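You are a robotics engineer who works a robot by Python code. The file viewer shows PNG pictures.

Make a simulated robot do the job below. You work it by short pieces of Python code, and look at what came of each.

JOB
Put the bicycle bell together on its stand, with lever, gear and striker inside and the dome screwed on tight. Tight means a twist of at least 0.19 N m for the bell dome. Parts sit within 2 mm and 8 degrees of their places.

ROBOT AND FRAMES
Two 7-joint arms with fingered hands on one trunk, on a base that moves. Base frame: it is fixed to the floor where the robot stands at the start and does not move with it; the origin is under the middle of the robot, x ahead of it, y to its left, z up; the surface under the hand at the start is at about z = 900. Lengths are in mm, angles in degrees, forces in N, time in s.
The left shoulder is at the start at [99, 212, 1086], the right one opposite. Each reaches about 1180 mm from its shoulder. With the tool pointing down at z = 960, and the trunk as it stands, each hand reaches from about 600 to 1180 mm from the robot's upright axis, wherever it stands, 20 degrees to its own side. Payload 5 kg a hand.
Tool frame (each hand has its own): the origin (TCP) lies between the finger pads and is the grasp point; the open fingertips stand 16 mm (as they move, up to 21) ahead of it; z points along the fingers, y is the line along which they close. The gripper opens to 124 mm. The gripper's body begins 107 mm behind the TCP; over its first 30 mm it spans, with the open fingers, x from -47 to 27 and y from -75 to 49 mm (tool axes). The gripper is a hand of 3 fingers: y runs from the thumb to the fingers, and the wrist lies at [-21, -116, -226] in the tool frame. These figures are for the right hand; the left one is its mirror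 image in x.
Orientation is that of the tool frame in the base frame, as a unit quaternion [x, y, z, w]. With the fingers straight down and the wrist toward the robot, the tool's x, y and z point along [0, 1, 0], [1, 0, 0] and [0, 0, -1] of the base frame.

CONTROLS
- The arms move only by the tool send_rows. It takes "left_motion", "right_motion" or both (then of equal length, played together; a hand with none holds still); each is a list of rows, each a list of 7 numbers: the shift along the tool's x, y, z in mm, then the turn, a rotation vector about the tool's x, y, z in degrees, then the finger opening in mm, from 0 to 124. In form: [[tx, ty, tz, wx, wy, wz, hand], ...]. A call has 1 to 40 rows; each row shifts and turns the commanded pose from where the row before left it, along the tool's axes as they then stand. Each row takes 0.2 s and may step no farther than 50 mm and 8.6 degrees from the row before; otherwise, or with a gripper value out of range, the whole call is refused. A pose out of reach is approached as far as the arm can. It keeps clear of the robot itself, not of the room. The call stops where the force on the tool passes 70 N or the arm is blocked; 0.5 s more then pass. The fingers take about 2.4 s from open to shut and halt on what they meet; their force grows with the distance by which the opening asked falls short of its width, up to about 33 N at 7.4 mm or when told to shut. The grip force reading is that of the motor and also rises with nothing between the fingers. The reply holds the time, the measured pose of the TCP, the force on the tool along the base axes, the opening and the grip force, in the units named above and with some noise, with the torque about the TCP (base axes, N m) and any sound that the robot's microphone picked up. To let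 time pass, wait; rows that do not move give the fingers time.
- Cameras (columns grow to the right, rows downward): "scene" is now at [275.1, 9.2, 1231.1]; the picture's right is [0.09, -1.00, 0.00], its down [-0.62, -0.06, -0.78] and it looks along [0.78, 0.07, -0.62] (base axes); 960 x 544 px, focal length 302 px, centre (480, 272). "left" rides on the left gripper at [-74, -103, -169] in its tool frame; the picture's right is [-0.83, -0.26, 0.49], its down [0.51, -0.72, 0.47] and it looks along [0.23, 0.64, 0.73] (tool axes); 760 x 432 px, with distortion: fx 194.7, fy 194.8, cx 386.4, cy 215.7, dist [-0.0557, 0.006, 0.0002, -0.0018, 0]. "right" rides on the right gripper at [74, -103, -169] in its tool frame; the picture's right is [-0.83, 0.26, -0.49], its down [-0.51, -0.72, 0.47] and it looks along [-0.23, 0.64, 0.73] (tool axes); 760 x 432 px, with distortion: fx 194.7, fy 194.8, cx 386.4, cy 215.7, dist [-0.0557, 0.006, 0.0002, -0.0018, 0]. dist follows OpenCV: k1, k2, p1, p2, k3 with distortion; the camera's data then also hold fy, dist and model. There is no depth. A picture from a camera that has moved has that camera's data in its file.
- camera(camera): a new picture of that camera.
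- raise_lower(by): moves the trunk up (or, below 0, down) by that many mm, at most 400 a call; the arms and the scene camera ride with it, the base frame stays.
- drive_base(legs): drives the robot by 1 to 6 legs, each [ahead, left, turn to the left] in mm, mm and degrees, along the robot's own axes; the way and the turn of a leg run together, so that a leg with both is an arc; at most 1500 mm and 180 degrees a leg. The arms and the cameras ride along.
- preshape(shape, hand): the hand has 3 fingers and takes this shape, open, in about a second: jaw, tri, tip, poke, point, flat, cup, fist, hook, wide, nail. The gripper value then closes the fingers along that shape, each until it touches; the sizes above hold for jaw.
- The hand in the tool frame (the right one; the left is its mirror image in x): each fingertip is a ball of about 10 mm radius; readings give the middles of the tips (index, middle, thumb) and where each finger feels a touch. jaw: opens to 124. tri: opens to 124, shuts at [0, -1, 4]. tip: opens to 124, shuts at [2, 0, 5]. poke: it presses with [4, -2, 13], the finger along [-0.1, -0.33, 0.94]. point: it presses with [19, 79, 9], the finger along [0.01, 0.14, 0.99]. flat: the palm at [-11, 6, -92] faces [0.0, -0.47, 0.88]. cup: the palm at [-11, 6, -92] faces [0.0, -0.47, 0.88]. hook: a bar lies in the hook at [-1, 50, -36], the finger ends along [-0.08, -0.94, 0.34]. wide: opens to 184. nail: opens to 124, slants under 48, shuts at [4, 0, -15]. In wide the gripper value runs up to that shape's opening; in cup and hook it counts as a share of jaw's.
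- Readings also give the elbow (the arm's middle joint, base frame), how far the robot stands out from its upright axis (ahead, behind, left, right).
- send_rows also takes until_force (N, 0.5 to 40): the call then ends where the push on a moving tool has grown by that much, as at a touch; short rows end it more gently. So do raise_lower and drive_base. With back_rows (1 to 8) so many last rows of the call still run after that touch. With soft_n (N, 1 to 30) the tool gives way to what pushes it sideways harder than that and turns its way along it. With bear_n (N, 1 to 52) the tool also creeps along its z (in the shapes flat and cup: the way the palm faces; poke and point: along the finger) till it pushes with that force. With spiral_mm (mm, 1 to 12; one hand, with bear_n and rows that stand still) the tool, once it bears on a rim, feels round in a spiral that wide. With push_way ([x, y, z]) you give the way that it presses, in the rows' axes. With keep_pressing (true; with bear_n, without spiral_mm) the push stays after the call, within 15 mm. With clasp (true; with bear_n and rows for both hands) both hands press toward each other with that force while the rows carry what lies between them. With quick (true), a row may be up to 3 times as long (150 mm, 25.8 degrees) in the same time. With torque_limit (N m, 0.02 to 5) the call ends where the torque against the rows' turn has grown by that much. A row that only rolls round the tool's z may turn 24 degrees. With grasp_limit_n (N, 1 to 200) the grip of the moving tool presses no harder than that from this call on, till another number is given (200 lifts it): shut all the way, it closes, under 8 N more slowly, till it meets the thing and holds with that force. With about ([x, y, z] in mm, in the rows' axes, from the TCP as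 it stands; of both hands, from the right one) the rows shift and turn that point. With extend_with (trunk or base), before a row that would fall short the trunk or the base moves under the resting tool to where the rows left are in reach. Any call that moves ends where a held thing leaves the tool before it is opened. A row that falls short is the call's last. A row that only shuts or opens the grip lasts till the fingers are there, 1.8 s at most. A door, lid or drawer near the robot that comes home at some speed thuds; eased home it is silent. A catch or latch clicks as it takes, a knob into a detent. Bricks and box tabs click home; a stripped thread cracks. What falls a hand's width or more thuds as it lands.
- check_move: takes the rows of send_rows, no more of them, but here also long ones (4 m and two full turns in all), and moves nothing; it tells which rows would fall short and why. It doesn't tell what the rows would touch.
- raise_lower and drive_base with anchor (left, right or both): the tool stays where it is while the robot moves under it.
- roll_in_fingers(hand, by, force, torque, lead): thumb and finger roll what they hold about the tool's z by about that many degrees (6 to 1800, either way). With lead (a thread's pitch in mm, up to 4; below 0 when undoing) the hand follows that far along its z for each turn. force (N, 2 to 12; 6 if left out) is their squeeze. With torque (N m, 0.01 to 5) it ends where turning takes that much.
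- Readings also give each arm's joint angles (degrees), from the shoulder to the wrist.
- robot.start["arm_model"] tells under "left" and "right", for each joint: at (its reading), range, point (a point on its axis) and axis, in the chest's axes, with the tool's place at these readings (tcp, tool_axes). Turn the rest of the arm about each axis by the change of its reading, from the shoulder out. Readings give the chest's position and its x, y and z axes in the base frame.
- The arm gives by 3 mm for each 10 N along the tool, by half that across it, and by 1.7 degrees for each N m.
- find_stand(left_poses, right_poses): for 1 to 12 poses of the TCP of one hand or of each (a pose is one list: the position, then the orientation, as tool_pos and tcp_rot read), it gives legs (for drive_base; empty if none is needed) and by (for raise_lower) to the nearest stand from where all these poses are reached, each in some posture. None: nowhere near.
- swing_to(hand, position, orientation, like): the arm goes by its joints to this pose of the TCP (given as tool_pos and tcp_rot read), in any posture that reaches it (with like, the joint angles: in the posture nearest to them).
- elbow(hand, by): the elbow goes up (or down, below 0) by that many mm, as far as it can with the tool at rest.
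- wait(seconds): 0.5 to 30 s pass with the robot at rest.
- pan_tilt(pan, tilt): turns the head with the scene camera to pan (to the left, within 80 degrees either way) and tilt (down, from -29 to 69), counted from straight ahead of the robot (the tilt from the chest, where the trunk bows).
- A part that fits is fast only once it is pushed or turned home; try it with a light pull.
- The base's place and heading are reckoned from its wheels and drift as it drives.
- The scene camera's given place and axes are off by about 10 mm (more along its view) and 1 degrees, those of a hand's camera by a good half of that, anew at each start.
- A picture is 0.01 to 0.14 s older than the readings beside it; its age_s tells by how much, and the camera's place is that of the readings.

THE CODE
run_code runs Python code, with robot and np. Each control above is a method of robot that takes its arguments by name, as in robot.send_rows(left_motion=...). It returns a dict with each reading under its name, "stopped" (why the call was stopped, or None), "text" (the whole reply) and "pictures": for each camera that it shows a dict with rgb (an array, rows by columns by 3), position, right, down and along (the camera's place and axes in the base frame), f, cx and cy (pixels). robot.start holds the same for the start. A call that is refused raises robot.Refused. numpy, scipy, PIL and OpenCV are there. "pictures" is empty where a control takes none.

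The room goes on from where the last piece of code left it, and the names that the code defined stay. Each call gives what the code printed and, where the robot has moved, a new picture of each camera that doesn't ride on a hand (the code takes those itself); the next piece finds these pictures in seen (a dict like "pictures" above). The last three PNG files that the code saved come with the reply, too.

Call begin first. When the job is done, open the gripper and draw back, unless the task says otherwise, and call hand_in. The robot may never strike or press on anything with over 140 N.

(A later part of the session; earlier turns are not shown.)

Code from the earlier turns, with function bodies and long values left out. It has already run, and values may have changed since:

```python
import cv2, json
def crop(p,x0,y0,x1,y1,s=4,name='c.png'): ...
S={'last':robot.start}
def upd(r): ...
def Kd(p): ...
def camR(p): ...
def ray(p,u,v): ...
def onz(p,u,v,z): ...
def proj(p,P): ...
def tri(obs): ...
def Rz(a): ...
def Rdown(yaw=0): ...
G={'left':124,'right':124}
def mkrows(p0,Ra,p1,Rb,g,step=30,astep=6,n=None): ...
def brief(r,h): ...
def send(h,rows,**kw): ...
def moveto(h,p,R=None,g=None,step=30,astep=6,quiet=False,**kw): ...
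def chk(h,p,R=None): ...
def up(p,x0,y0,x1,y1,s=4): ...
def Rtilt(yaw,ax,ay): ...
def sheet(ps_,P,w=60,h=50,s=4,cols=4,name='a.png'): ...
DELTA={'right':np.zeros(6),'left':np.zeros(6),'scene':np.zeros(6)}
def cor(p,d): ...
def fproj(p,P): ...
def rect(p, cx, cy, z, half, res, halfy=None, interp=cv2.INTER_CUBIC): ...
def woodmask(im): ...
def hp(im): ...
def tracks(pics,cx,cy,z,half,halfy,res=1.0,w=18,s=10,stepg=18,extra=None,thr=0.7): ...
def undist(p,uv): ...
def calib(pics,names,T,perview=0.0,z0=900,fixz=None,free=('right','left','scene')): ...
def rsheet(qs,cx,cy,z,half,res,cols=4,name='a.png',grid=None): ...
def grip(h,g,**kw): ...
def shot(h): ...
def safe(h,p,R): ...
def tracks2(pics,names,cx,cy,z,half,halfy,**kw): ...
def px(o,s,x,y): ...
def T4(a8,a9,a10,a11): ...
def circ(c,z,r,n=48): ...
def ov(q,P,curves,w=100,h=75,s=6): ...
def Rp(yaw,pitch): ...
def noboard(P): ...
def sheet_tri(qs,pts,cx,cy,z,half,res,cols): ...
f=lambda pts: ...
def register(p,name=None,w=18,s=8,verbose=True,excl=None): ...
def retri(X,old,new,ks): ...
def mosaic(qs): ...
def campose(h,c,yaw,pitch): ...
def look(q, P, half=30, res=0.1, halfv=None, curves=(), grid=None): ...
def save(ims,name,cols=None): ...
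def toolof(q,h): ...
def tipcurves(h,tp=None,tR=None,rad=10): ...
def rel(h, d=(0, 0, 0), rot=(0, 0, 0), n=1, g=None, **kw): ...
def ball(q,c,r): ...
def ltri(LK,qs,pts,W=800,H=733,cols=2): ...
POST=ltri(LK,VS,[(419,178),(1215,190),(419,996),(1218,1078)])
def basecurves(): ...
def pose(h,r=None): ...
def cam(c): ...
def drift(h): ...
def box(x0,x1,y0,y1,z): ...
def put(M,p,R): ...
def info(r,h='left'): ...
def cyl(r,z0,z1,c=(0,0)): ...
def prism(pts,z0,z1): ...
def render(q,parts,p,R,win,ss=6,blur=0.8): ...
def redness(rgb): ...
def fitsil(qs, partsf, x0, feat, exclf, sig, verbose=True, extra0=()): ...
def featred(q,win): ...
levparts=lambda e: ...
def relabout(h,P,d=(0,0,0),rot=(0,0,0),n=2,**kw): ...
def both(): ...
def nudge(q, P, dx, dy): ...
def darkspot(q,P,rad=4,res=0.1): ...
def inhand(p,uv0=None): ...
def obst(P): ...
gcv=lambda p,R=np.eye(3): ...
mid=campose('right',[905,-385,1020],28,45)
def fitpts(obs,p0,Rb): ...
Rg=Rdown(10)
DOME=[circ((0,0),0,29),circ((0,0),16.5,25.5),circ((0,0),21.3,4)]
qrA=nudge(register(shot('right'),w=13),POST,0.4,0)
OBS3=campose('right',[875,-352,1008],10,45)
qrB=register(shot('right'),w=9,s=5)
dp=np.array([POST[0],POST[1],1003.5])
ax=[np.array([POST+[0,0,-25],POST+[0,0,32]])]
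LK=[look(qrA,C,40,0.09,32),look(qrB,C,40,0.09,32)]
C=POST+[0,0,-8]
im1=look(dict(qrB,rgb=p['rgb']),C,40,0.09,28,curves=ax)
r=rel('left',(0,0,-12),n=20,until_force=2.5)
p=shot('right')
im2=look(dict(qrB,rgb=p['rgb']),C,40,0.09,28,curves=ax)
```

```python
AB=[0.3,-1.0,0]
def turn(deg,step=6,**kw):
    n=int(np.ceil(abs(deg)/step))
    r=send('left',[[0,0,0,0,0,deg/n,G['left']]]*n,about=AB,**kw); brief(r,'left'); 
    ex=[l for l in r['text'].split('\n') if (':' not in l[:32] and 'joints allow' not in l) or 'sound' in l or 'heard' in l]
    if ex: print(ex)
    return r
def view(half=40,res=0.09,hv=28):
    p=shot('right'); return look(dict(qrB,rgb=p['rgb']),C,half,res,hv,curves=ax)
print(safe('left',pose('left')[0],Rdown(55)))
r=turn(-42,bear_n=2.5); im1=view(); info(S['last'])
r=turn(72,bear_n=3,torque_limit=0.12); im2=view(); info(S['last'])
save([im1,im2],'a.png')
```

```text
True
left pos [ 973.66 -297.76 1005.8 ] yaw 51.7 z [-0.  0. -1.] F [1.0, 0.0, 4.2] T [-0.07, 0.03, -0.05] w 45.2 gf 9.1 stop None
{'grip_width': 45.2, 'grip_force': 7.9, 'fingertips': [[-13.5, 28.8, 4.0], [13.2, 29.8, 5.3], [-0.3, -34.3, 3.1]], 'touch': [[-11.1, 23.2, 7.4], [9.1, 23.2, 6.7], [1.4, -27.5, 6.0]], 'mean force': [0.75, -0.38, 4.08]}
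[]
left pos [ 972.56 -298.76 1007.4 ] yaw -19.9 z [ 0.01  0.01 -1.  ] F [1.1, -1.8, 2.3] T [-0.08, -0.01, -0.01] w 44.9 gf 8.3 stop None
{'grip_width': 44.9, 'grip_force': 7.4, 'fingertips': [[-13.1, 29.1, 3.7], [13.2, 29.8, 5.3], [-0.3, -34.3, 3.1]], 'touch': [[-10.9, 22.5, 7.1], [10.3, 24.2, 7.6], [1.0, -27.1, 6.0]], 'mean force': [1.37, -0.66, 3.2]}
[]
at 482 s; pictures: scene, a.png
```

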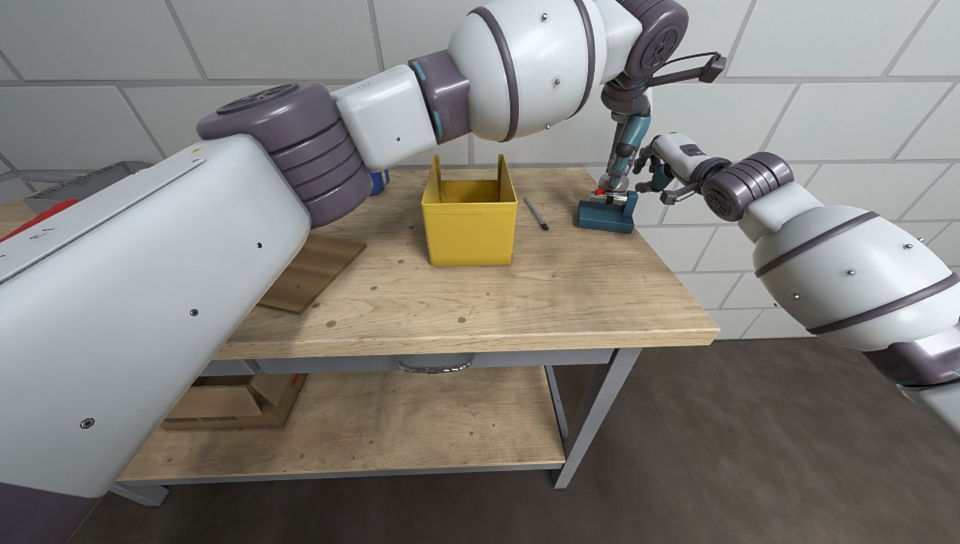

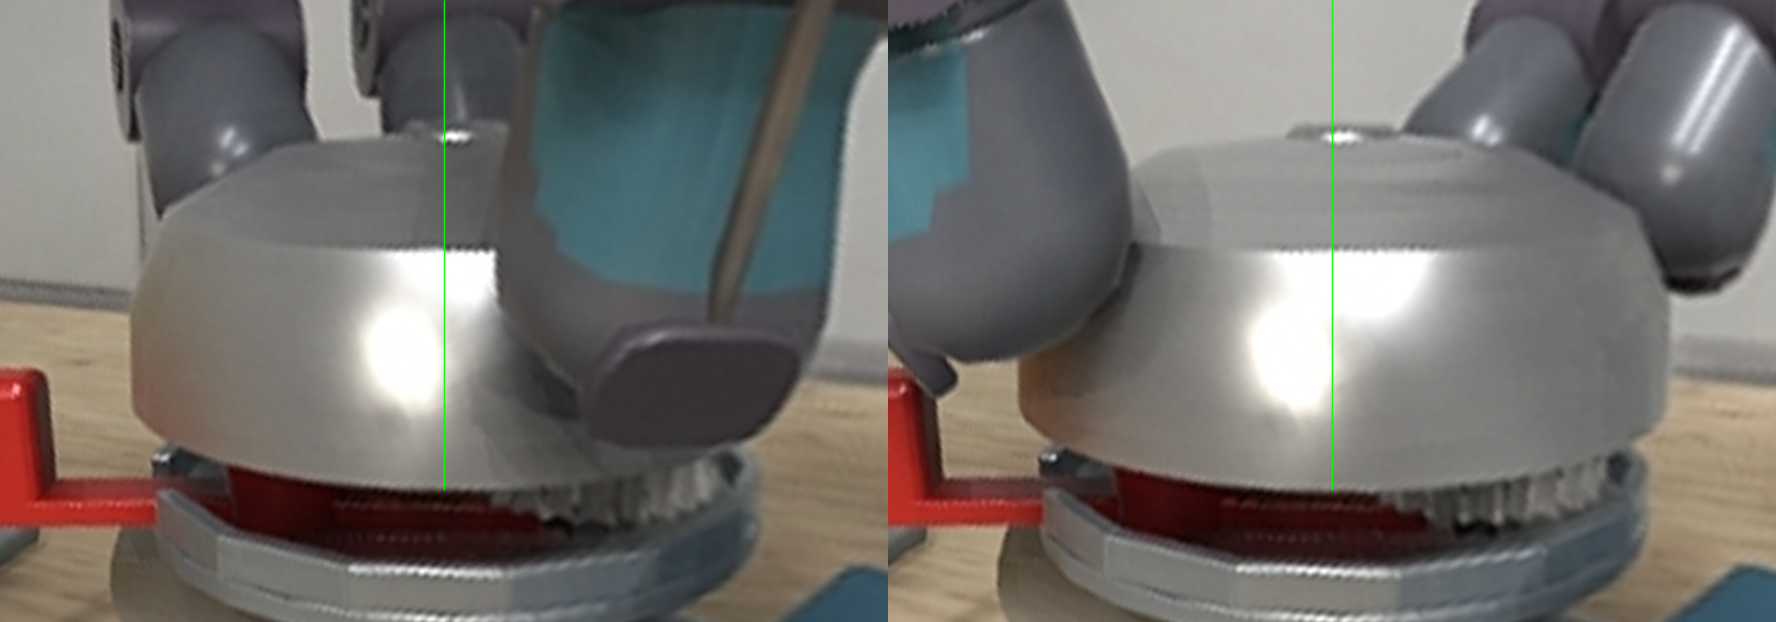

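```python
G['left']=64
r=send('left',[[0,0,0,0,0,0,g] for g in (44,48,52,56,60,64,64,64)]); brief(r,'left'); info(r)
im1=view(); ql=register(shot('left'),w=11,s=6); tp,tR=toolof(ql,'left'); print(tp,tR[:,2])
save([im1],'a.png')
```

```text
left pos [ 973.86 -298.86 1005.7 ] yaw -19.9 z [ 0.    0.01 -1.  ] F [-0.4, -0.5, 0.6] T [-0.03, -0.01, 0.0] w 62.8 gf 0.1 stop None
{'grip_width': 62.8, 'grip_force': 0.1, 'fingertips': [[-12.3, 41.3, 3.7], [11.3, 42.2, 5.4], [0.9, -42.7, 3.0]], 'touch': None, 'mean force': [0.15, -0.1, 0.84]}
["left joints allow a turn about the tool's z of: [80.0, -80.0]"]
reg left 37 err 0.18 shift [0.4  0.49 0.46] [-0.01 -0.07 -0.13]
[ 972.9  -297.62 1007.11] [ 0.  0. -1.]
at 486 s; pictures: scene, a.png
```

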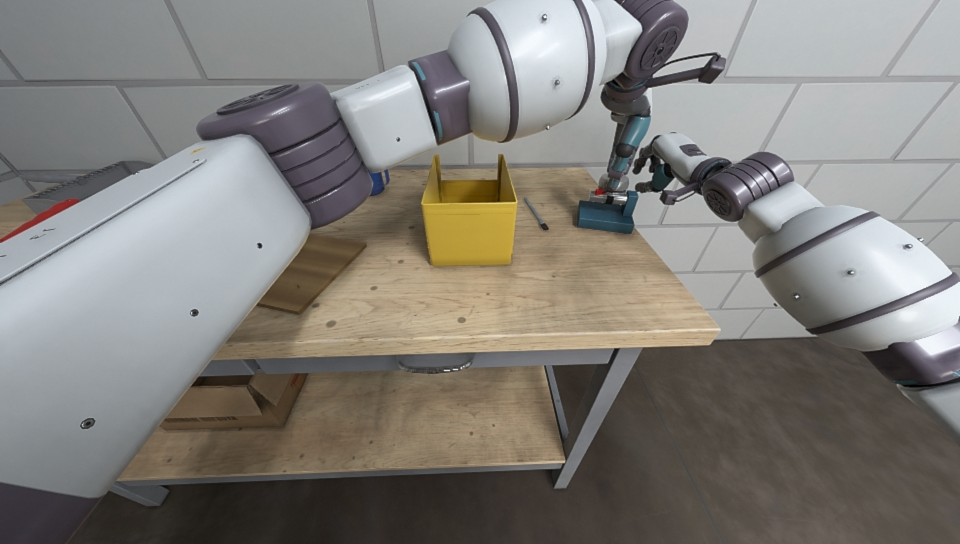

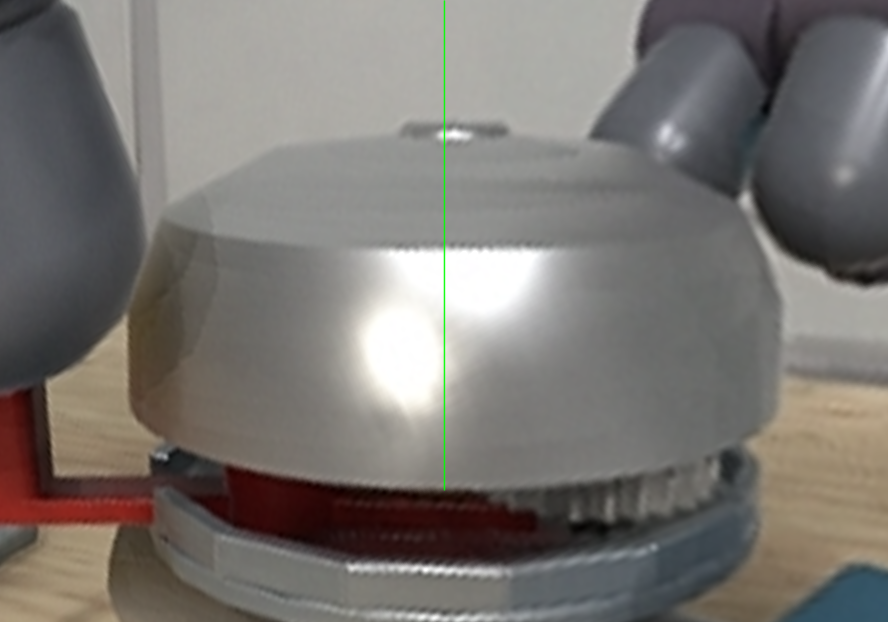

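```python
AB=[0.0,-0.7,0]
def quiet_turn(deg,step,dz=0,**kw):
    n=int(np.ceil(abs(deg)/step))
    return send('left',[[0,0,dz/n,0,0,deg/n,G['left']]]*n,about=AB,**kw)
def notes(r):
    return [l for l in r['text'].split('\n') if (':' not in l[:32] and 'joints allow' not in l) or 'sound' in l or 'heard' in l]
def yawnow():
    R=pose('left')[1]; return np.degrees(np.arctan2(R[1,1],R[0,1]))
def rimrow():
    # height of the dome's near rim edge and apex in the right camera's upright view
    p=shot('right'); im,_=look(dict(qrB,rgb=p['rgb']),C,40,0.09,28)
    g=im.astype(np.float32).mean(-1)
    col=cv2.GaussianBlur(g[:,490:503].mean(1)[:,None],(0,0),2)[:,0]
    d=np.diff(col); a=100+np.argmin(d[100:230])
    return a*0.09,im
TOT=[0]
def stroke(lim=0.12,gl=8,y0=57,y1=-19,step=8):
    G['left']=64
    if S['last']['left_grip_width']<58: send('left',[[0,0,0,0,0,0,64]])
    r=quiet_turn(-(y0-yawnow()),16)
    G['left']=0
    r=send('left',[[0,0,0,0,0,0,0]],grasp_limit_n=gl); f0=r.get('left_mean force'); t0_=r['left_wrist_torque']
    ya=yawnow()
    r=quiet_turn(y0-y1,step,dz=0.8*(y0-y1)/360,torque_limit=lim); TOT[0]+=ya-yawnow()
    print('tot %.0f'%TOT[0],'pos',pose('left')[0].round(1),'yaw %.1f'%yawnow(),'F0',f0,'F',r['left_wrist_force'],'T',r['left_wrist_torque'],'w',r['left_grip_width'],r['stopped'],notes(r))
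    return r
quiet_turn(-30,10)
rel('left',(0,0,-8.5),n=4,until_force=3)
h,im0=rimrow(); print(h)
for i in range(3):
    r=stroke(); print(r.get('left_touch'))
    h,im=rimrow(); print('apex',h)
    if r['stopped']: break
save([im0,im],'a.png')
```

```text
left pos [ 972.86 -298.16  997.  ] yaw 9.9 z [-0. -0. -1.] F [0.1, -0.8, -0.3] T [0.02, 0.0, 0.02] w 62.8 gf 0.0 stop None
11.43
tot 76 pos [ 972.4 -297.2  997.2] yaw -18.7 F0 [0.29, -0.28, 0.04] F [-1.1, 0.8, 0.1] T [0.04, -0.08, 0.06] w 49.0 None []
[[-8.7, 25.7, 5.2], [9.8, 26.8, 5.6], [-1.4, -28.6, 4.8]]
apex 11.25
tot 151 pos [ 972.7 -297.6  998.2] yaw -18.7 F0 [-0.33, 0.2, 0.15] F [-0.4, 0.2, -0.2] T [-0.01, -0.04, 0.05] w 48.4 None []
[[-10.4, 26.3, 5.6], [9.7, 25.0, 5.3], [-2.4, -29.4, 3.9]]
apex 11.43
tot 227 pos [ 973.5 -298.8  998.2] yaw -19.2 F0 [-0.07, -0.03, 0.17] F [0.2, 0.6, -0.4] T [0.0, -0.04, 0.03] w 49.1 None []
[[-9.2, 26.0, 4.7], [11.4, 26.0, 5.2], [-0.3, -29.9, 3.8]]
apex 11.43
at 509 s; pictures: scene, a.png
```

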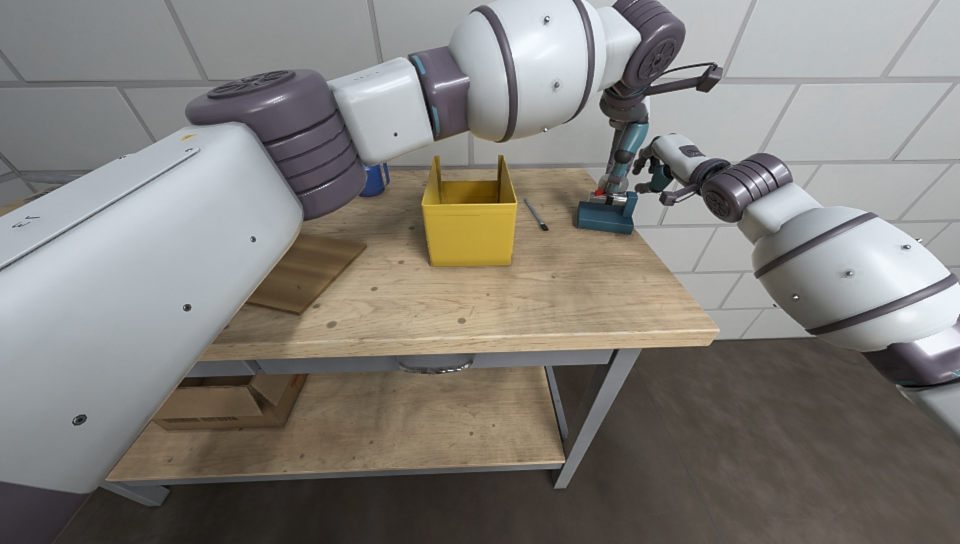

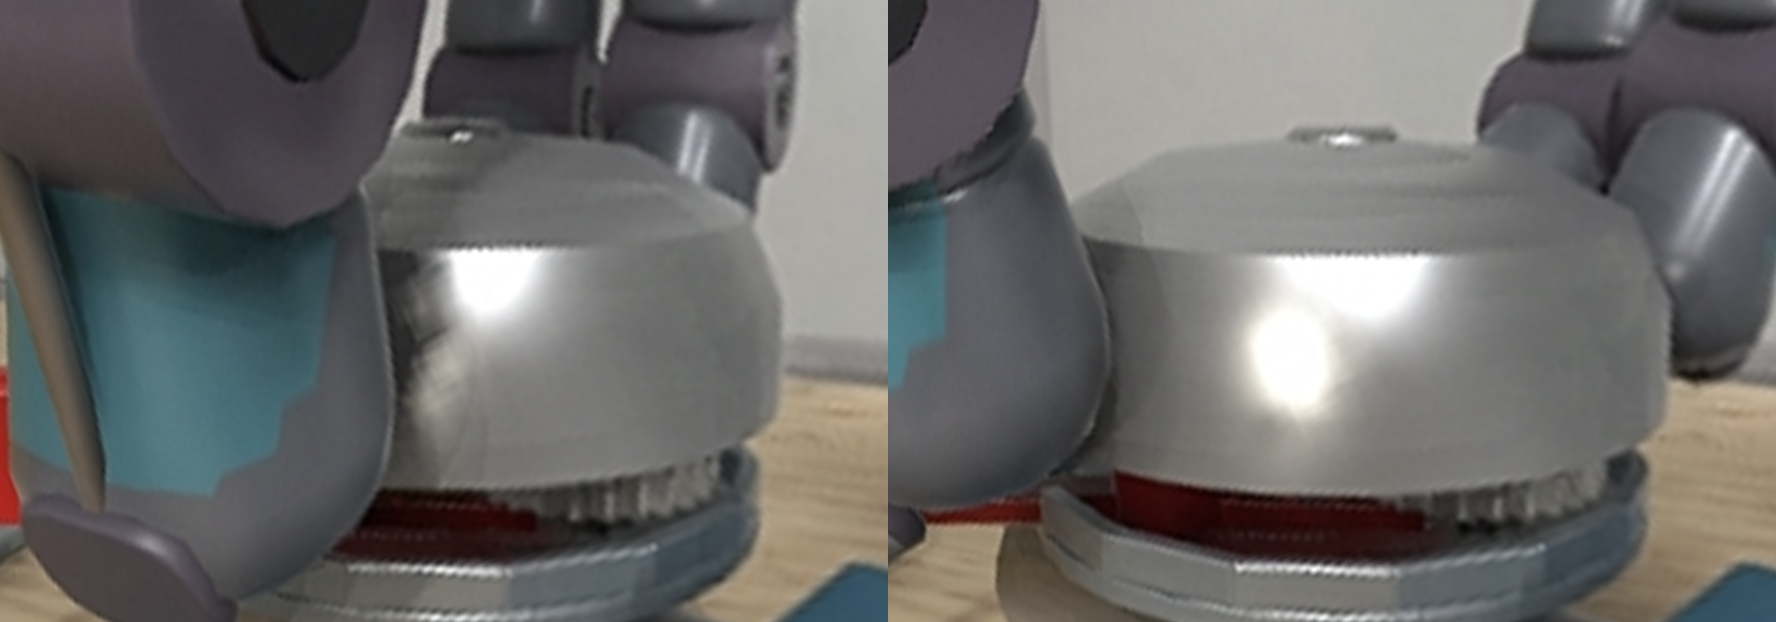

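```python
import inspect
print(TOT, G, yawnow(), pose('left')[0])
print(S['last']['text'])
```

```text
[np.float64(227.46186305447247)] {'left': 0, 'right': 20} -19.067125388816752 [ 973.36 -298.66  998.3 ]
t: 508.9
left_tool_pos: [973.6, -301.5, 998.3]
left_tcp_rot: [0.816, 0.579, 0.0, -0.002]
left_wrist_force: [0.3, 0.5, -0.9]
left_mean force: [-0.14, 0.02, 0.12]
left_wrist_torque: [-0.01, -0.06, 0.08]
left_grip_width: 49.1
left_grip_force: 8.0
left_shape: tri
left_fingertips: [[-11.9, 32.7, 5.3], [12.6, 32.4, 5.1], [-0.4, -37.7, 4.3]]
left_touch: [[-10.0, 25.5, 5.3], [11.2, 26.2, 3.9], [-0.6, -31.0, 3.8]]
left_joint angles: [132.5, 5.6, -82.5, 68.3, 67.1, -73.5, 45.8]
left_elbow: [646.3, 130.8, 1145.8]
right_tool_pos: [1077.2, -392.5, 963.3]
right_tcp_rot: [0.596, 0.706, 0.292, 0.246]
right_wrist_force: [-0.3, -0.5, 0.4]
right_mean force: [0.1, -0.11, 0.36]
right_wrist_torque: [0.03, 0.03, -0.02]
right_grip_width: 22.1
right_grip_force: 0.0
right_shape: tip
right_fingertips: [[1.8, 18.5, 4.5], [-13.2, -4.1, -57.0], [0.3, -21.2, 2.9]]
right_joint angles: [88.6, 45.7, -38.8, 91.8, 28.1, -34.9, 33.3]
right_elbow: [459.9, -631.8, 900.0]
trunk travel left (down, up): [-275.0, 289.0]
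robot x, y, heading: [72.9, -94.1, -0.1]
stands out: [1035.0, 297.0, 306.0, 635.0]
chest position: [153.6, -92.4, 1099.3]
chest axes: [[0.8081, -0.002, -0.589], [0.0025, 1.0, 0.0], [0.589, -0.0015, 0.8081]]
head pan, tilt: [5.4, 38.7]
at 509 s; pictures: none, as the robot has not moved
```

```python
ims=[view()]
for i in range(4):
    r=stroke()
    if r['stopped']: break
ims.append(view())
save(ims,'a.png',1)
```

```text
tot 303 pos [ 974.2 -298.4  997.9] yaw -19.0 F0 [-0.19, 0.23, 0.11] F [0.0, 0.7, -1.0] T [-0.01, 0.01, 0.02] w 48.1 None []
tot 380 pos [ 973.6 -298.5 1000. ] yaw -19.2 F0 [-0.3, -0.25, -0.04] F [-0.4, -0.6, 3.6] T [0.01, 0.03, 0.04] w 48.3 None []
tot 455 pos [ 972.8 -297.9 1000.4] yaw -19.2 F0 [0.0, -0.03, 0.28] F [-0.9, -2.2, 6.2] T [-0.09, -0.02, 0.05] w 46.5 None []
tot 531 pos [ 972.3 -298.3  999.2] yaw -19.0 F0 [0.18, 0.35, -0.03] F [0.1, -1.3, 5.5] T [-0.02, -0.07, 0.0] w 48.1 None []
at 538 s; pictures: scene, a.png
```

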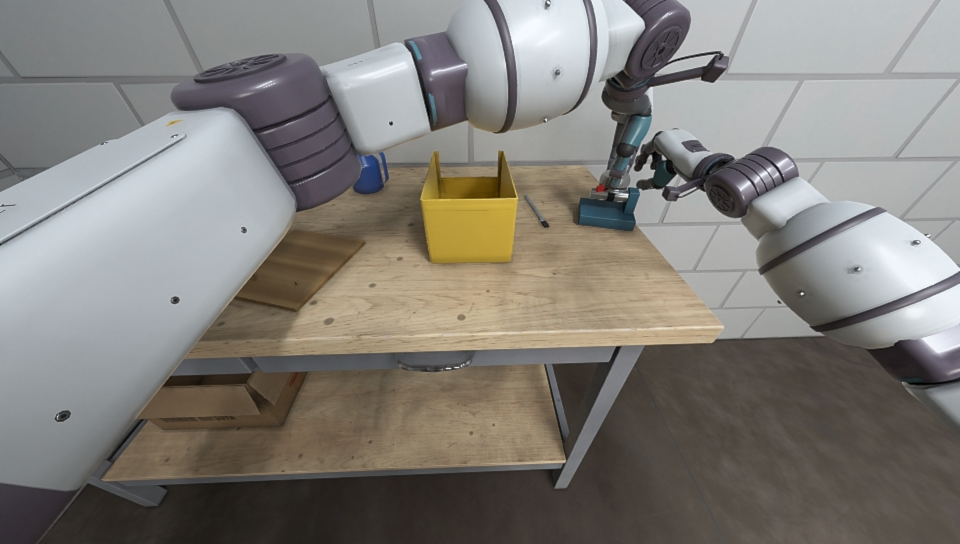

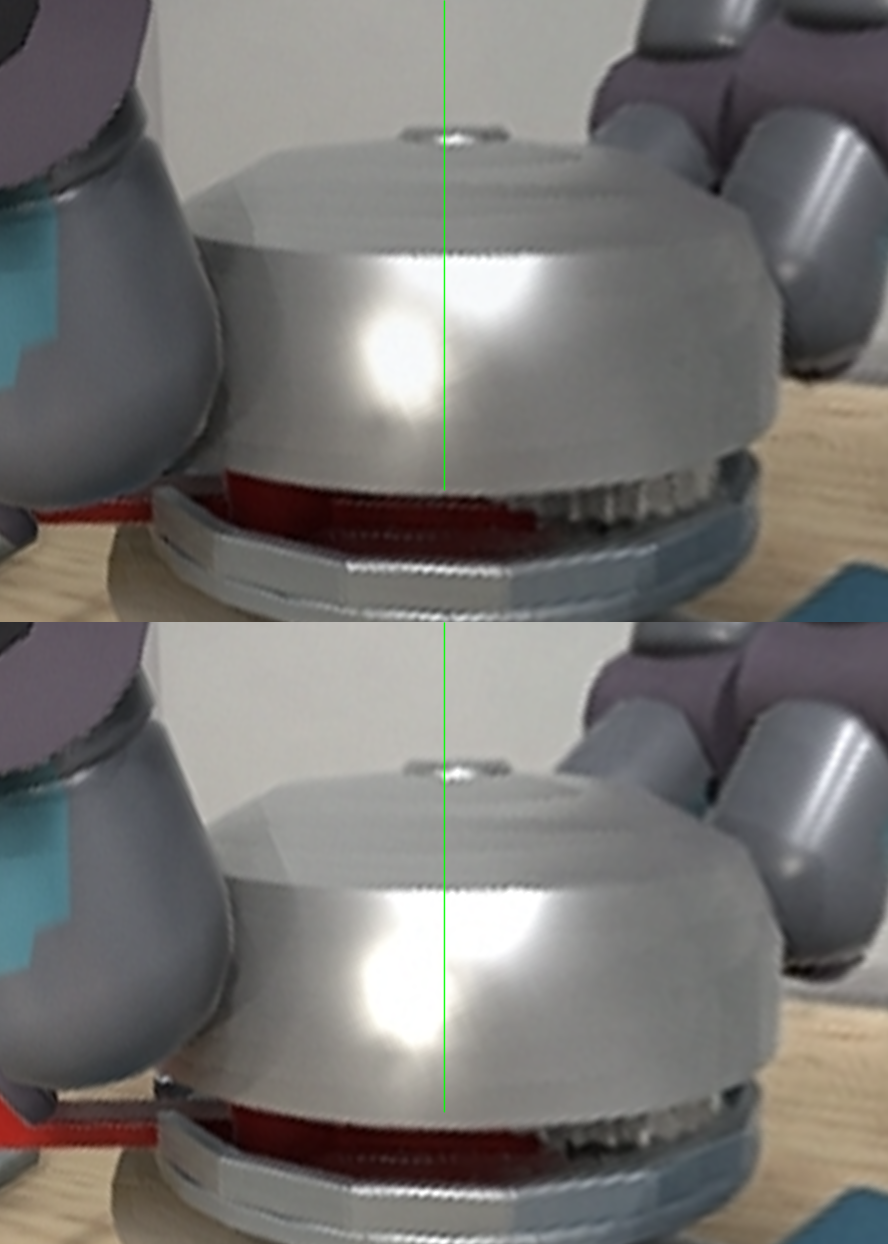

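```python
AX=np.array([972.7,-298.1])
def recentre(z):
    p,R=pose('left'); a=p+R@np.array(AB)
    d=np.array([AX[0]-a[0],AX[1]-a[1],z-p[2]])
    if np.linalg.norm(d)>0.5:
        dt=R.T@d
        send('left',[[*dt,0,0,0,G['left']]],until_force=6)
    return d
def stroke2(z,lim=0.12,gl=8,y0=57,y1=-18,step=8):
    G['left']=64
    if S['last']['left_grip_width']<58: send('left',[[0,0,0,0,0,0,64]])
    r=quiet_turn(-(y0-yawnow()),16)
    d=recentre(z)
    G['left']=0
    r=send('left',[[0,0,0,0,0,0,0]],grasp_limit_n=gl); f0=r.get('left_mean force'); p0=pose('left')[0]
    ya=yawnow()
    r=quiet_turn(y0-y1,step,dz=0.9*(y0-y1)/360,torque_limit=lim); TOT[0]+=ya-yawnow()
    print('tot %.0f'%TOT[0],'corr',d.round(1),'p0',p0.round(1),'pos',pose('left')[0].round(1),'yaw %.1f'%yawnow(),'F0',f0,'F',r['left_wrist_force'],'T',r['left_wrist_torque'],'w',r['left_grip_width'],r['stopped'],notes(r))
    return r
r=stroke2(995.5)
print(S['last']['left_touch'])
save([view(55,0.12,32)],'a.png',1)
```

```text
tot 606 corr [-0.2  0.6  0.2] p0 [ 971.8 -297.1  997.4] pos [ 973.1 -297.5 1000.7] yaw -18.4 F0 [0.2, -0.09, 0.0] F [1.8, 0.1, 6.3] T [0.01, -0.09, 0.04] w 47.4 None []
[[-10.2, 25.9, 6.8], [9.0, 25.2, 7.0], [-0.7, -28.3, 6.0]]
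at 547 s; pictures: scene, a.png
```

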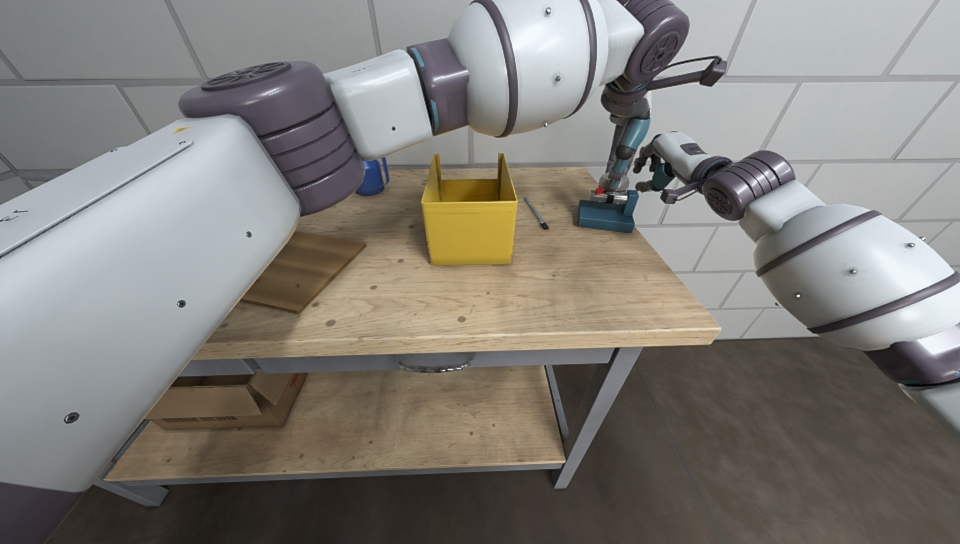

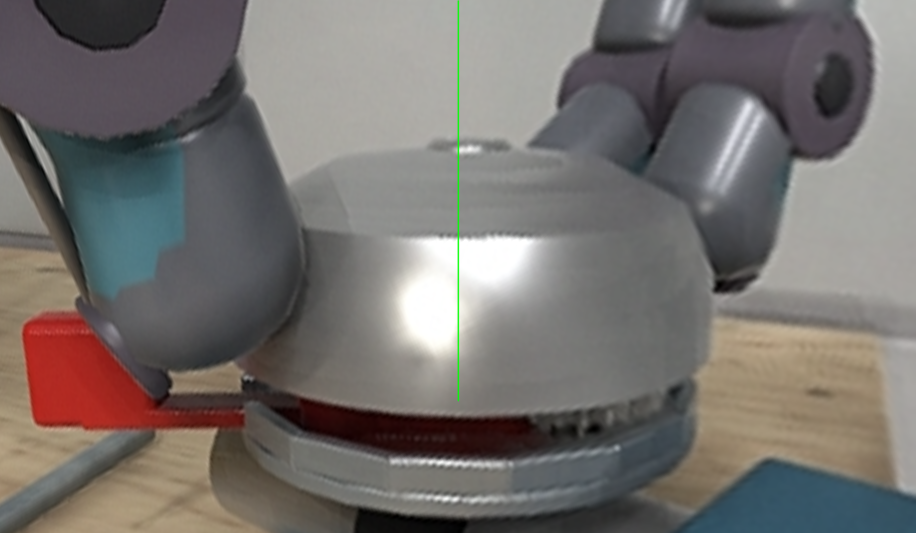

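```python
G['left']=64
send('left',[[0,0,0,0,0,0,64]]); print(pose('left')[0].round(1))
quiet_turn(-(57-yawnow()),16); print(pose('left')[0].round(1))
d=recentre(993.0); print(d,pose('left')[0].round(1), S['last']['stopped'])
ims=[view(55,0.12,32)]
G['left']=0
r=send('left',[[0,0,0,0,0,0,0]]+[[0,0,0,0,0,0,0]]*3,grasp_limit_n=8); print(pose('left')[0].round(1)); info(r)
ims.append(view(55,0.12,32))
save(ims,'a.png',1)
```

```text
[ 973.6 -297.3 1000.4]
[ 973.3 -297.3  998. ]
[-0.18 -0.25 -5.  ] [ 972.5 -296.2  991.7] None
[ 972.3 -296.2  992.1]
{'grip_width': 49.1, 'grip_force': 8.6, 'fingertips': [[-13.1, 32.8, 5.6], [12.2, 32.6, 4.4], [0.1, -38.0, 3.7]], 'touch': [[-10.0, 25.7, 4.4], [9.6, 24.8, 4.9], [-1.3, -30.3, 4.0]], 'mean force': [0.26, 0.36, 0.01]}
["left joints allow a turn about the tool's z of: [160.0, -10.0]"]
at 554 s; pictures: scene, a.png
```

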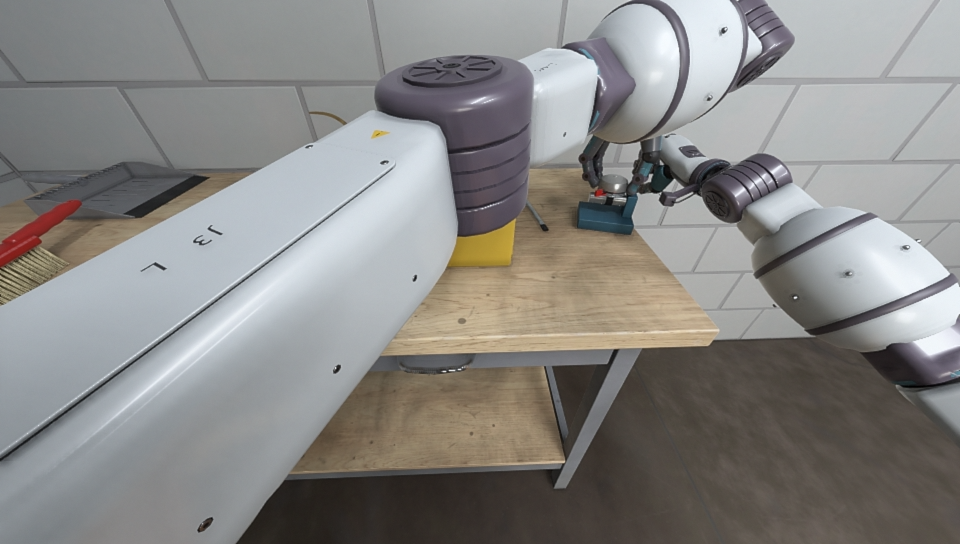

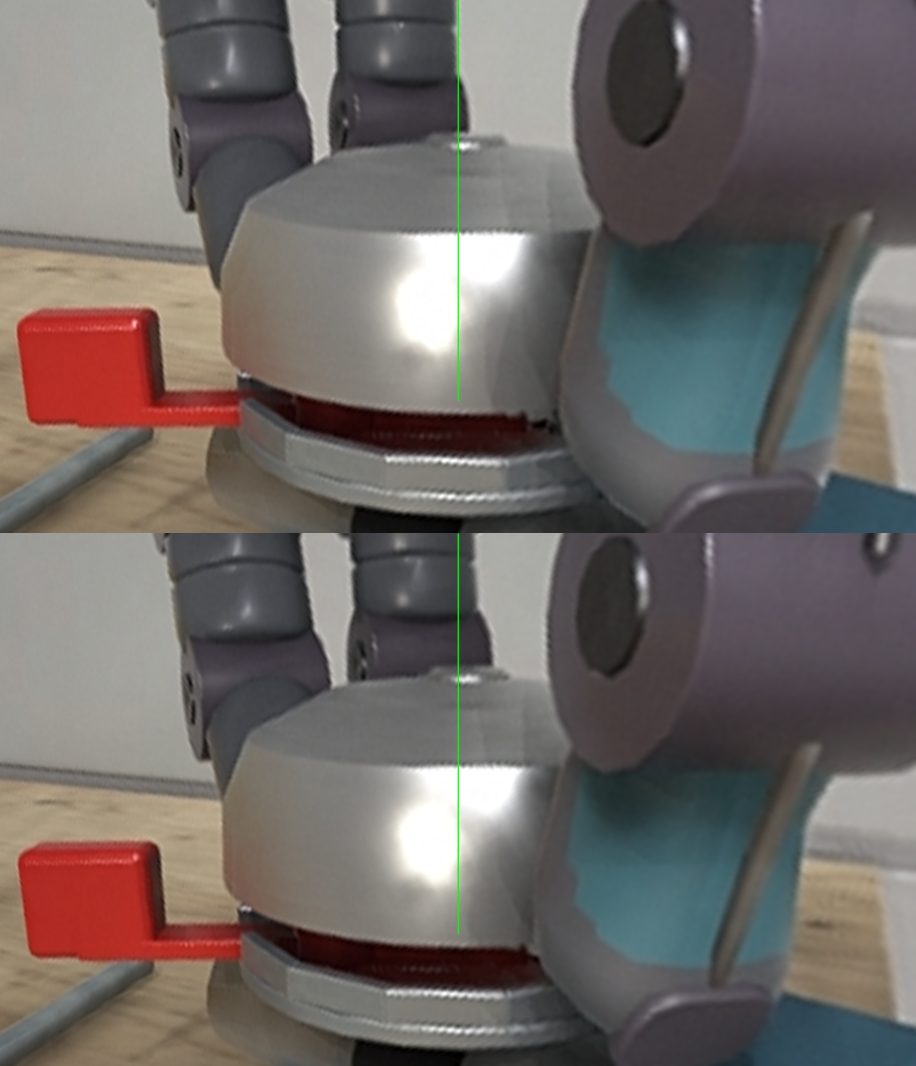

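```python
ya=yawnow()
r=quiet_turn(57+16,8,dz=0.1,torque_limit=0.12); TOT[0]+=ya-yawnow()
print('tot %.0f'%TOT[0],'pos',pose('left')[0].round(1),'yaw %.1f'%yawnow(),'F',r['left_wrist_force'],'T',r['left_wrist_torque'],'w',r['left_grip_width'],r['stopped'],notes(r)); info(r)
save([view(55,0.12,32)],'a.png',1)
```

```text
tot 679 pos [ 973.8 -298.   992.6] yaw -15.6 F [1.0, 1.3, 0.7] T [0.02, -0.01, 0.02] w 47.9 None []
{'grip_width': 47.9, 'grip_force': 8.3, 'fingertips': [[-13.1, 32.8, 5.6], [11.7, 31.5, 5.2], [0.1, -38.0, 3.7]], 'touch': [[-10.2, 25.2, 4.7], [10.4, 24.6, 5.3], [0.3, -30.1, 4.2]], 'mean force': None}
["left joints allow a turn about the tool's z of: [90.0, -80.0]"]
at 557 s; pictures: scene, a.png
```

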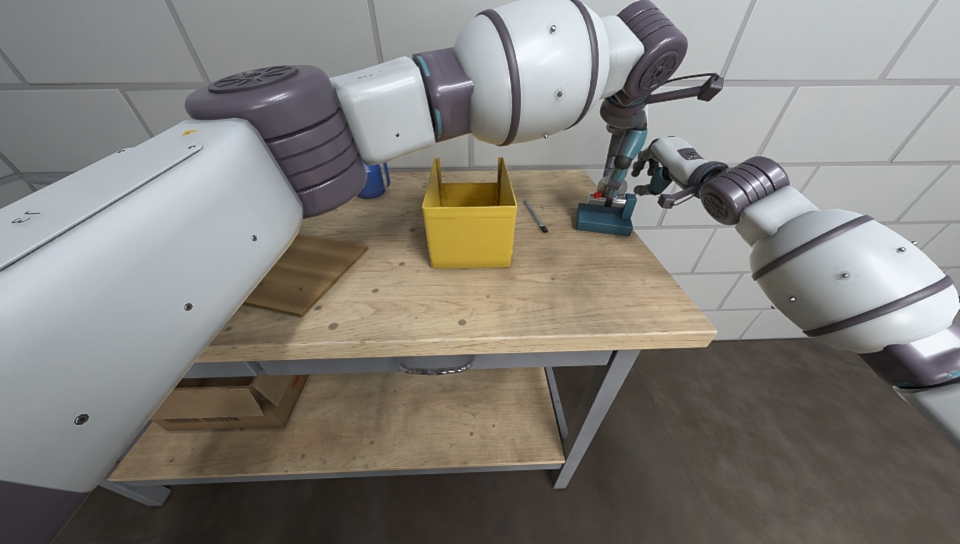

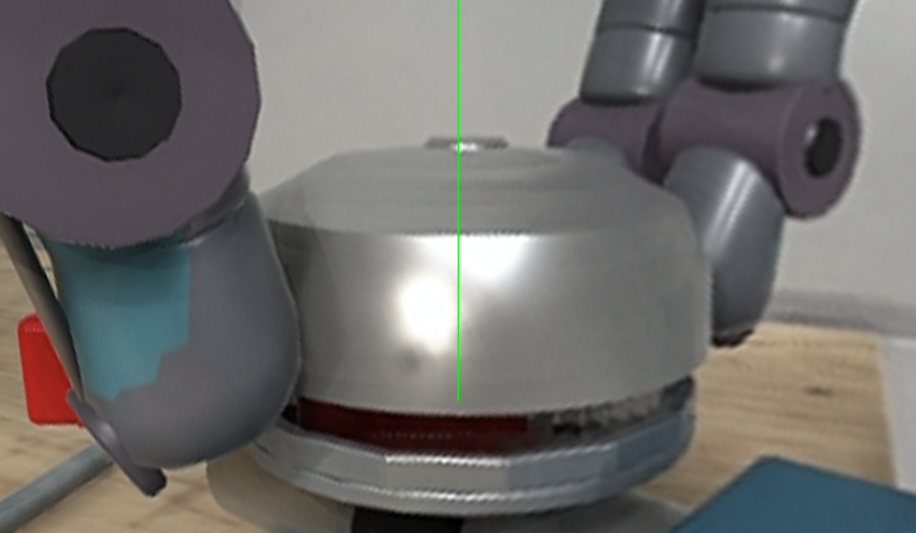

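```python
def recentre(z):
    p,R=pose('left'); a=p+R@np.array(AB)
    d=np.array([AX[0]-a[0],AX[1]-a[1],z-p[2]])
    if np.linalg.norm(d)>1.0:
        dt=R.T@(0.7*d)
        send('left',[[*dt,0,0,0,G['left']]],until_force=6)
    return d
AX=np.array([972.7,-297.6])
def stroke2(z=992.7,lim=0.12,gl=8,y0=57,y1=-15,step=8):
    G['left']=64
    if S['last']['left_grip_width']<58: send('left',[[0,0,0,0,0,0,64]])
    r=quiet_turn(-(y0-yawnow()),16)
    d=recentre(z)
    G['left']=0
    r=send('left',[[0,0,0,0,0,0,0]],grasp_limit_n=gl); f0=r.get('left_wrist_force'); p0=pose('left')[0]
    ya=yawnow()
    r=quiet_turn(ya-y1,step,dz=0.1,torque_limit=lim); TOT[0]+=ya-yawnow()
    print('tot %.0f'%TOT[0],'corr',d.round(1),'p0',p0.round(1),'pos',pose('left')[0].round(1),'yaw %.1f'%yawnow(),'F0',f0,'F',r['left_wrist_force'],'T',r['left_wrist_torque'],'w',r['left_grip_width'],r['stopped'],notes(r))
    return r
ims=[view(55,0.12,32)]
for i in range(5):
    r=stroke2()
    if r['stopped'] or np.linalg.norm(r['left_wrist_force'])>6: break
ims.append(view(55,0.12,32))
save(ims,'a.png',1)
```

```text
tot 751 corr [ 0.  -1.3  0.3] p0 [ 971.6 -299.5  993.2] pos [ 971.8 -299.7  993.8] yaw -15.1 F0 [-0.2, -0.6, -1.0] F [0.4, -0.5, 2.1] T [0.01, -0.03, 0.04] w 47.9 None []
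tot 822 corr [ 1.3  1.1 -1.5] p0 [ 973.5 -298.   991.9] pos [ 973.7 -298.3  992.4] yaw -14.9 F0 [-1.9, 0.7, -0.2] F [-1.1, -1.4, 0.4] T [-0.03, -0.07, 0.03] w 48.9 None []
tot 894 corr [-1.1 -1.4  1.3] p0 [ 972.8 -298.9  992.4] pos [ 973.1 -299.2  992.6] yaw -14.7 F0 [0.3, 0.8, 0.1] F [-0.4, 2.1, -1.3] T [0.0, 0.01, 0.04] w 47.8 None []
tot 966 corr [1.7 1.4 0.9] p0 [ 974.1 -296.5  993.5] pos [ 974.9 -298.2  994.1] yaw -15.3 F0 [0.1, 0.6, -0.6] F [-2.5, 0.5, 0.6] T [0.05, 0.08, 0.02] w 47.9 None []
tot 1037 corr [-2.5 -1.   1.2] p0 [ 972.2 -297.   991.8] pos [ 972.3 -297.7  994.6] yaw -14.6 F0 [1.6, -0.5, 0.2] F [0.5, -0.3, -0.6] T [-0.02, -0.02, 0.04] w 48.1 None []
at 596 s; pictures: scene, a.png
```

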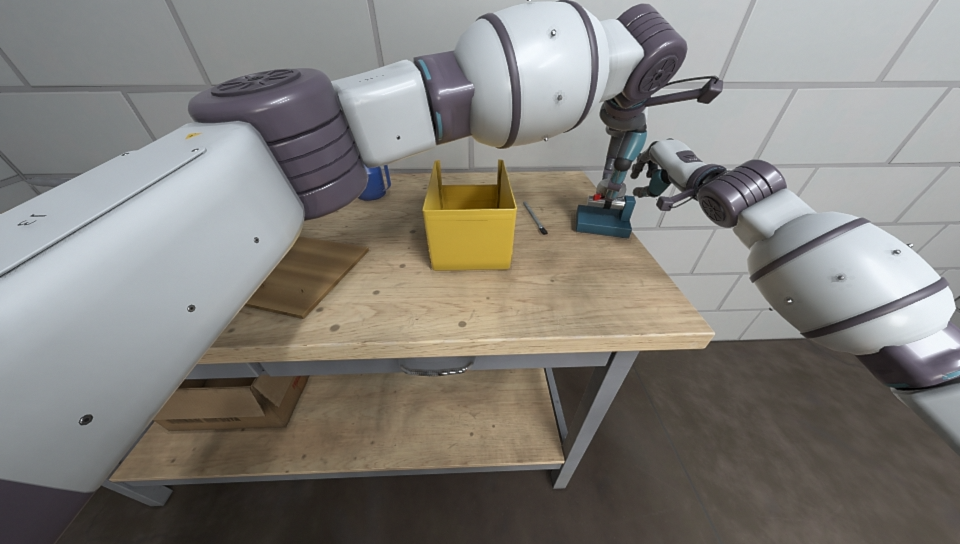

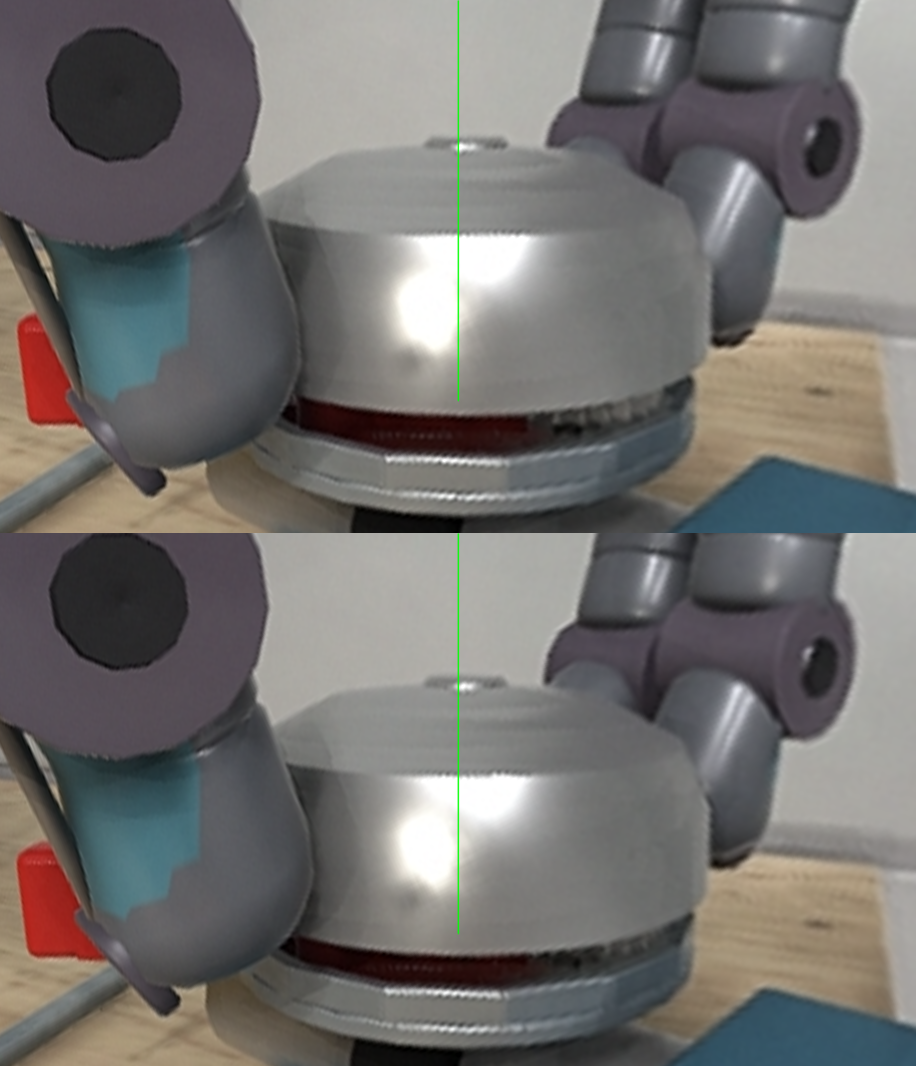

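```python
def recentre(z):
    p,R=pose('left'); a=p+R@np.array(AB)
    d=np.array([AX[0]-a[0],AX[1]-a[1],z-p[2]])
    if np.linalg.norm(d)>1.2:
        dt=R.T@(0.45*d)
        send('left',[[*dt,0,0,0,G['left']]],until_force=6)
    return d
ims=[view(55,0.12,32)]
for i in range(5):
    r=stroke2(992.3)
    if r['stopped'] or np.linalg.norm(r['left_wrist_force'])>6: break
ims.append(view(55,0.12,32))
print(r['left_elbow'],r['chest position'],r['right_elbow'])
save(ims,'a.png',1)
```

```text
tot 1109 corr [ 1.   0.3 -1.4] p0 [ 972.3 -297.7  993.6] pos [ 973.1 -299.3  993.8] yaw -14.6 F0 [0.1, 0.2, 0.2] F [1.4, 1.0, 0.9] T [-0.02, -0.02, 0.0] w 48.4 None []
tot 1181 corr [ 0.8 -0.3  0.1] p0 [ 972.7 -296.5  992. ] pos [ 973.9 -298.5  992.2] yaw -14.8 F0 [1.2, 0.3, -0.2] F [-1.9, 1.3, 0.7] T [0.03, 0.03, 0.06] w 47.0 None []
tot 1252 corr [ 1.3 -1.  -1.2] p0 [ 974.6 -298.1  992.5] pos [ 972.1 -299.1  993.1] yaw -15.0 F0 [-0.3, -0.8, 0.6] F [-0.5, -0.7, -0.8] T [-0.03, -0.07, 0.04] w 48.9 None []
tot 1324 corr [-0.7 -1.  -2.5] p0 [ 973.6 -299.2  991.4] pos [ 971.7 -298.3  992.4] yaw -14.9 F0 [-0.1, 0.1, -1.2] F [0.3, -1.1, -1.2] T [-0.04, -0.02, 0.04] w 49.2 None []
tot 1397 corr [-0.2  1.1  0.3] p0 [ 972.4 -300.   991.5] pos [ 972.9 -299.4  991.5] yaw -15.3 F0 [0.0, 0.0, 0.6] F [-1.7, 0.7, 1.1] T [0.0, -0.02, 0.05] w 49.6 None []
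[642.5, 127.7, 1156.2] [150.5, -91.3, 1109.0] [458.9, -629.6, 905.1]
at 634 s; pictures: scene, a.png
```

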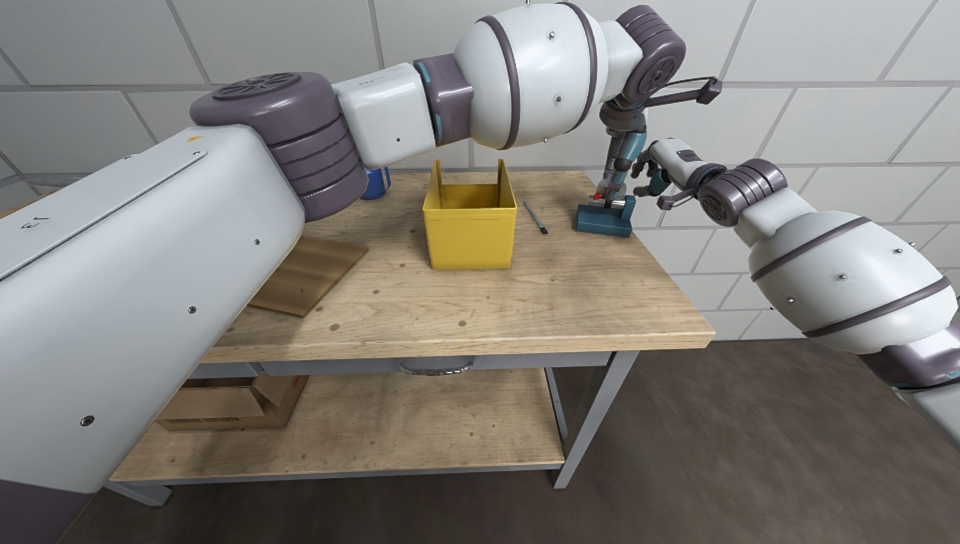

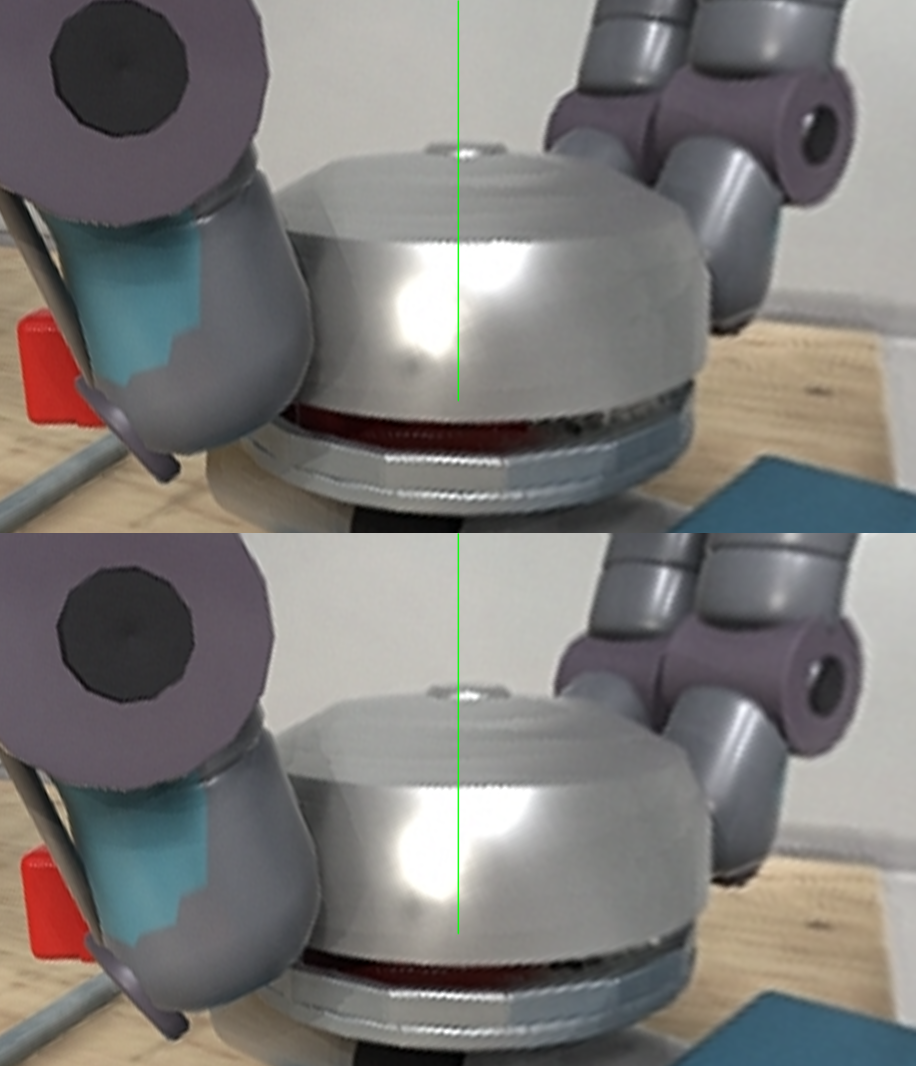

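```python
ims=[view(55,0.12,32)]
for i in range(5):
    r=stroke2(992.0,lim=0.11,gl=7,step=4.5)
    if r['stopped'] or np.linalg.norm(r['left_wrist_force'])>6 or yawnow()>-10: break
ims.append(view(55,0.12,32))
save(ims,'a.png',1)
```

```text
tot 1452 corr [-0.3  2.4 -0.1] p0 [ 972.8 -297.1  991.6] pos [ 973.9 -297.8  992.2] yaw 1.2 F0 [1.0, 0.2, 0.5] F [-0.9, 0.6, 1.1] T [0.04, 0.0, 0.06] w 47.9 stopped in row 13 (left hand): the torque grew by the amount asked; the commanded pose is now the measured one []
at 645 s; pictures: scene, a.png
```

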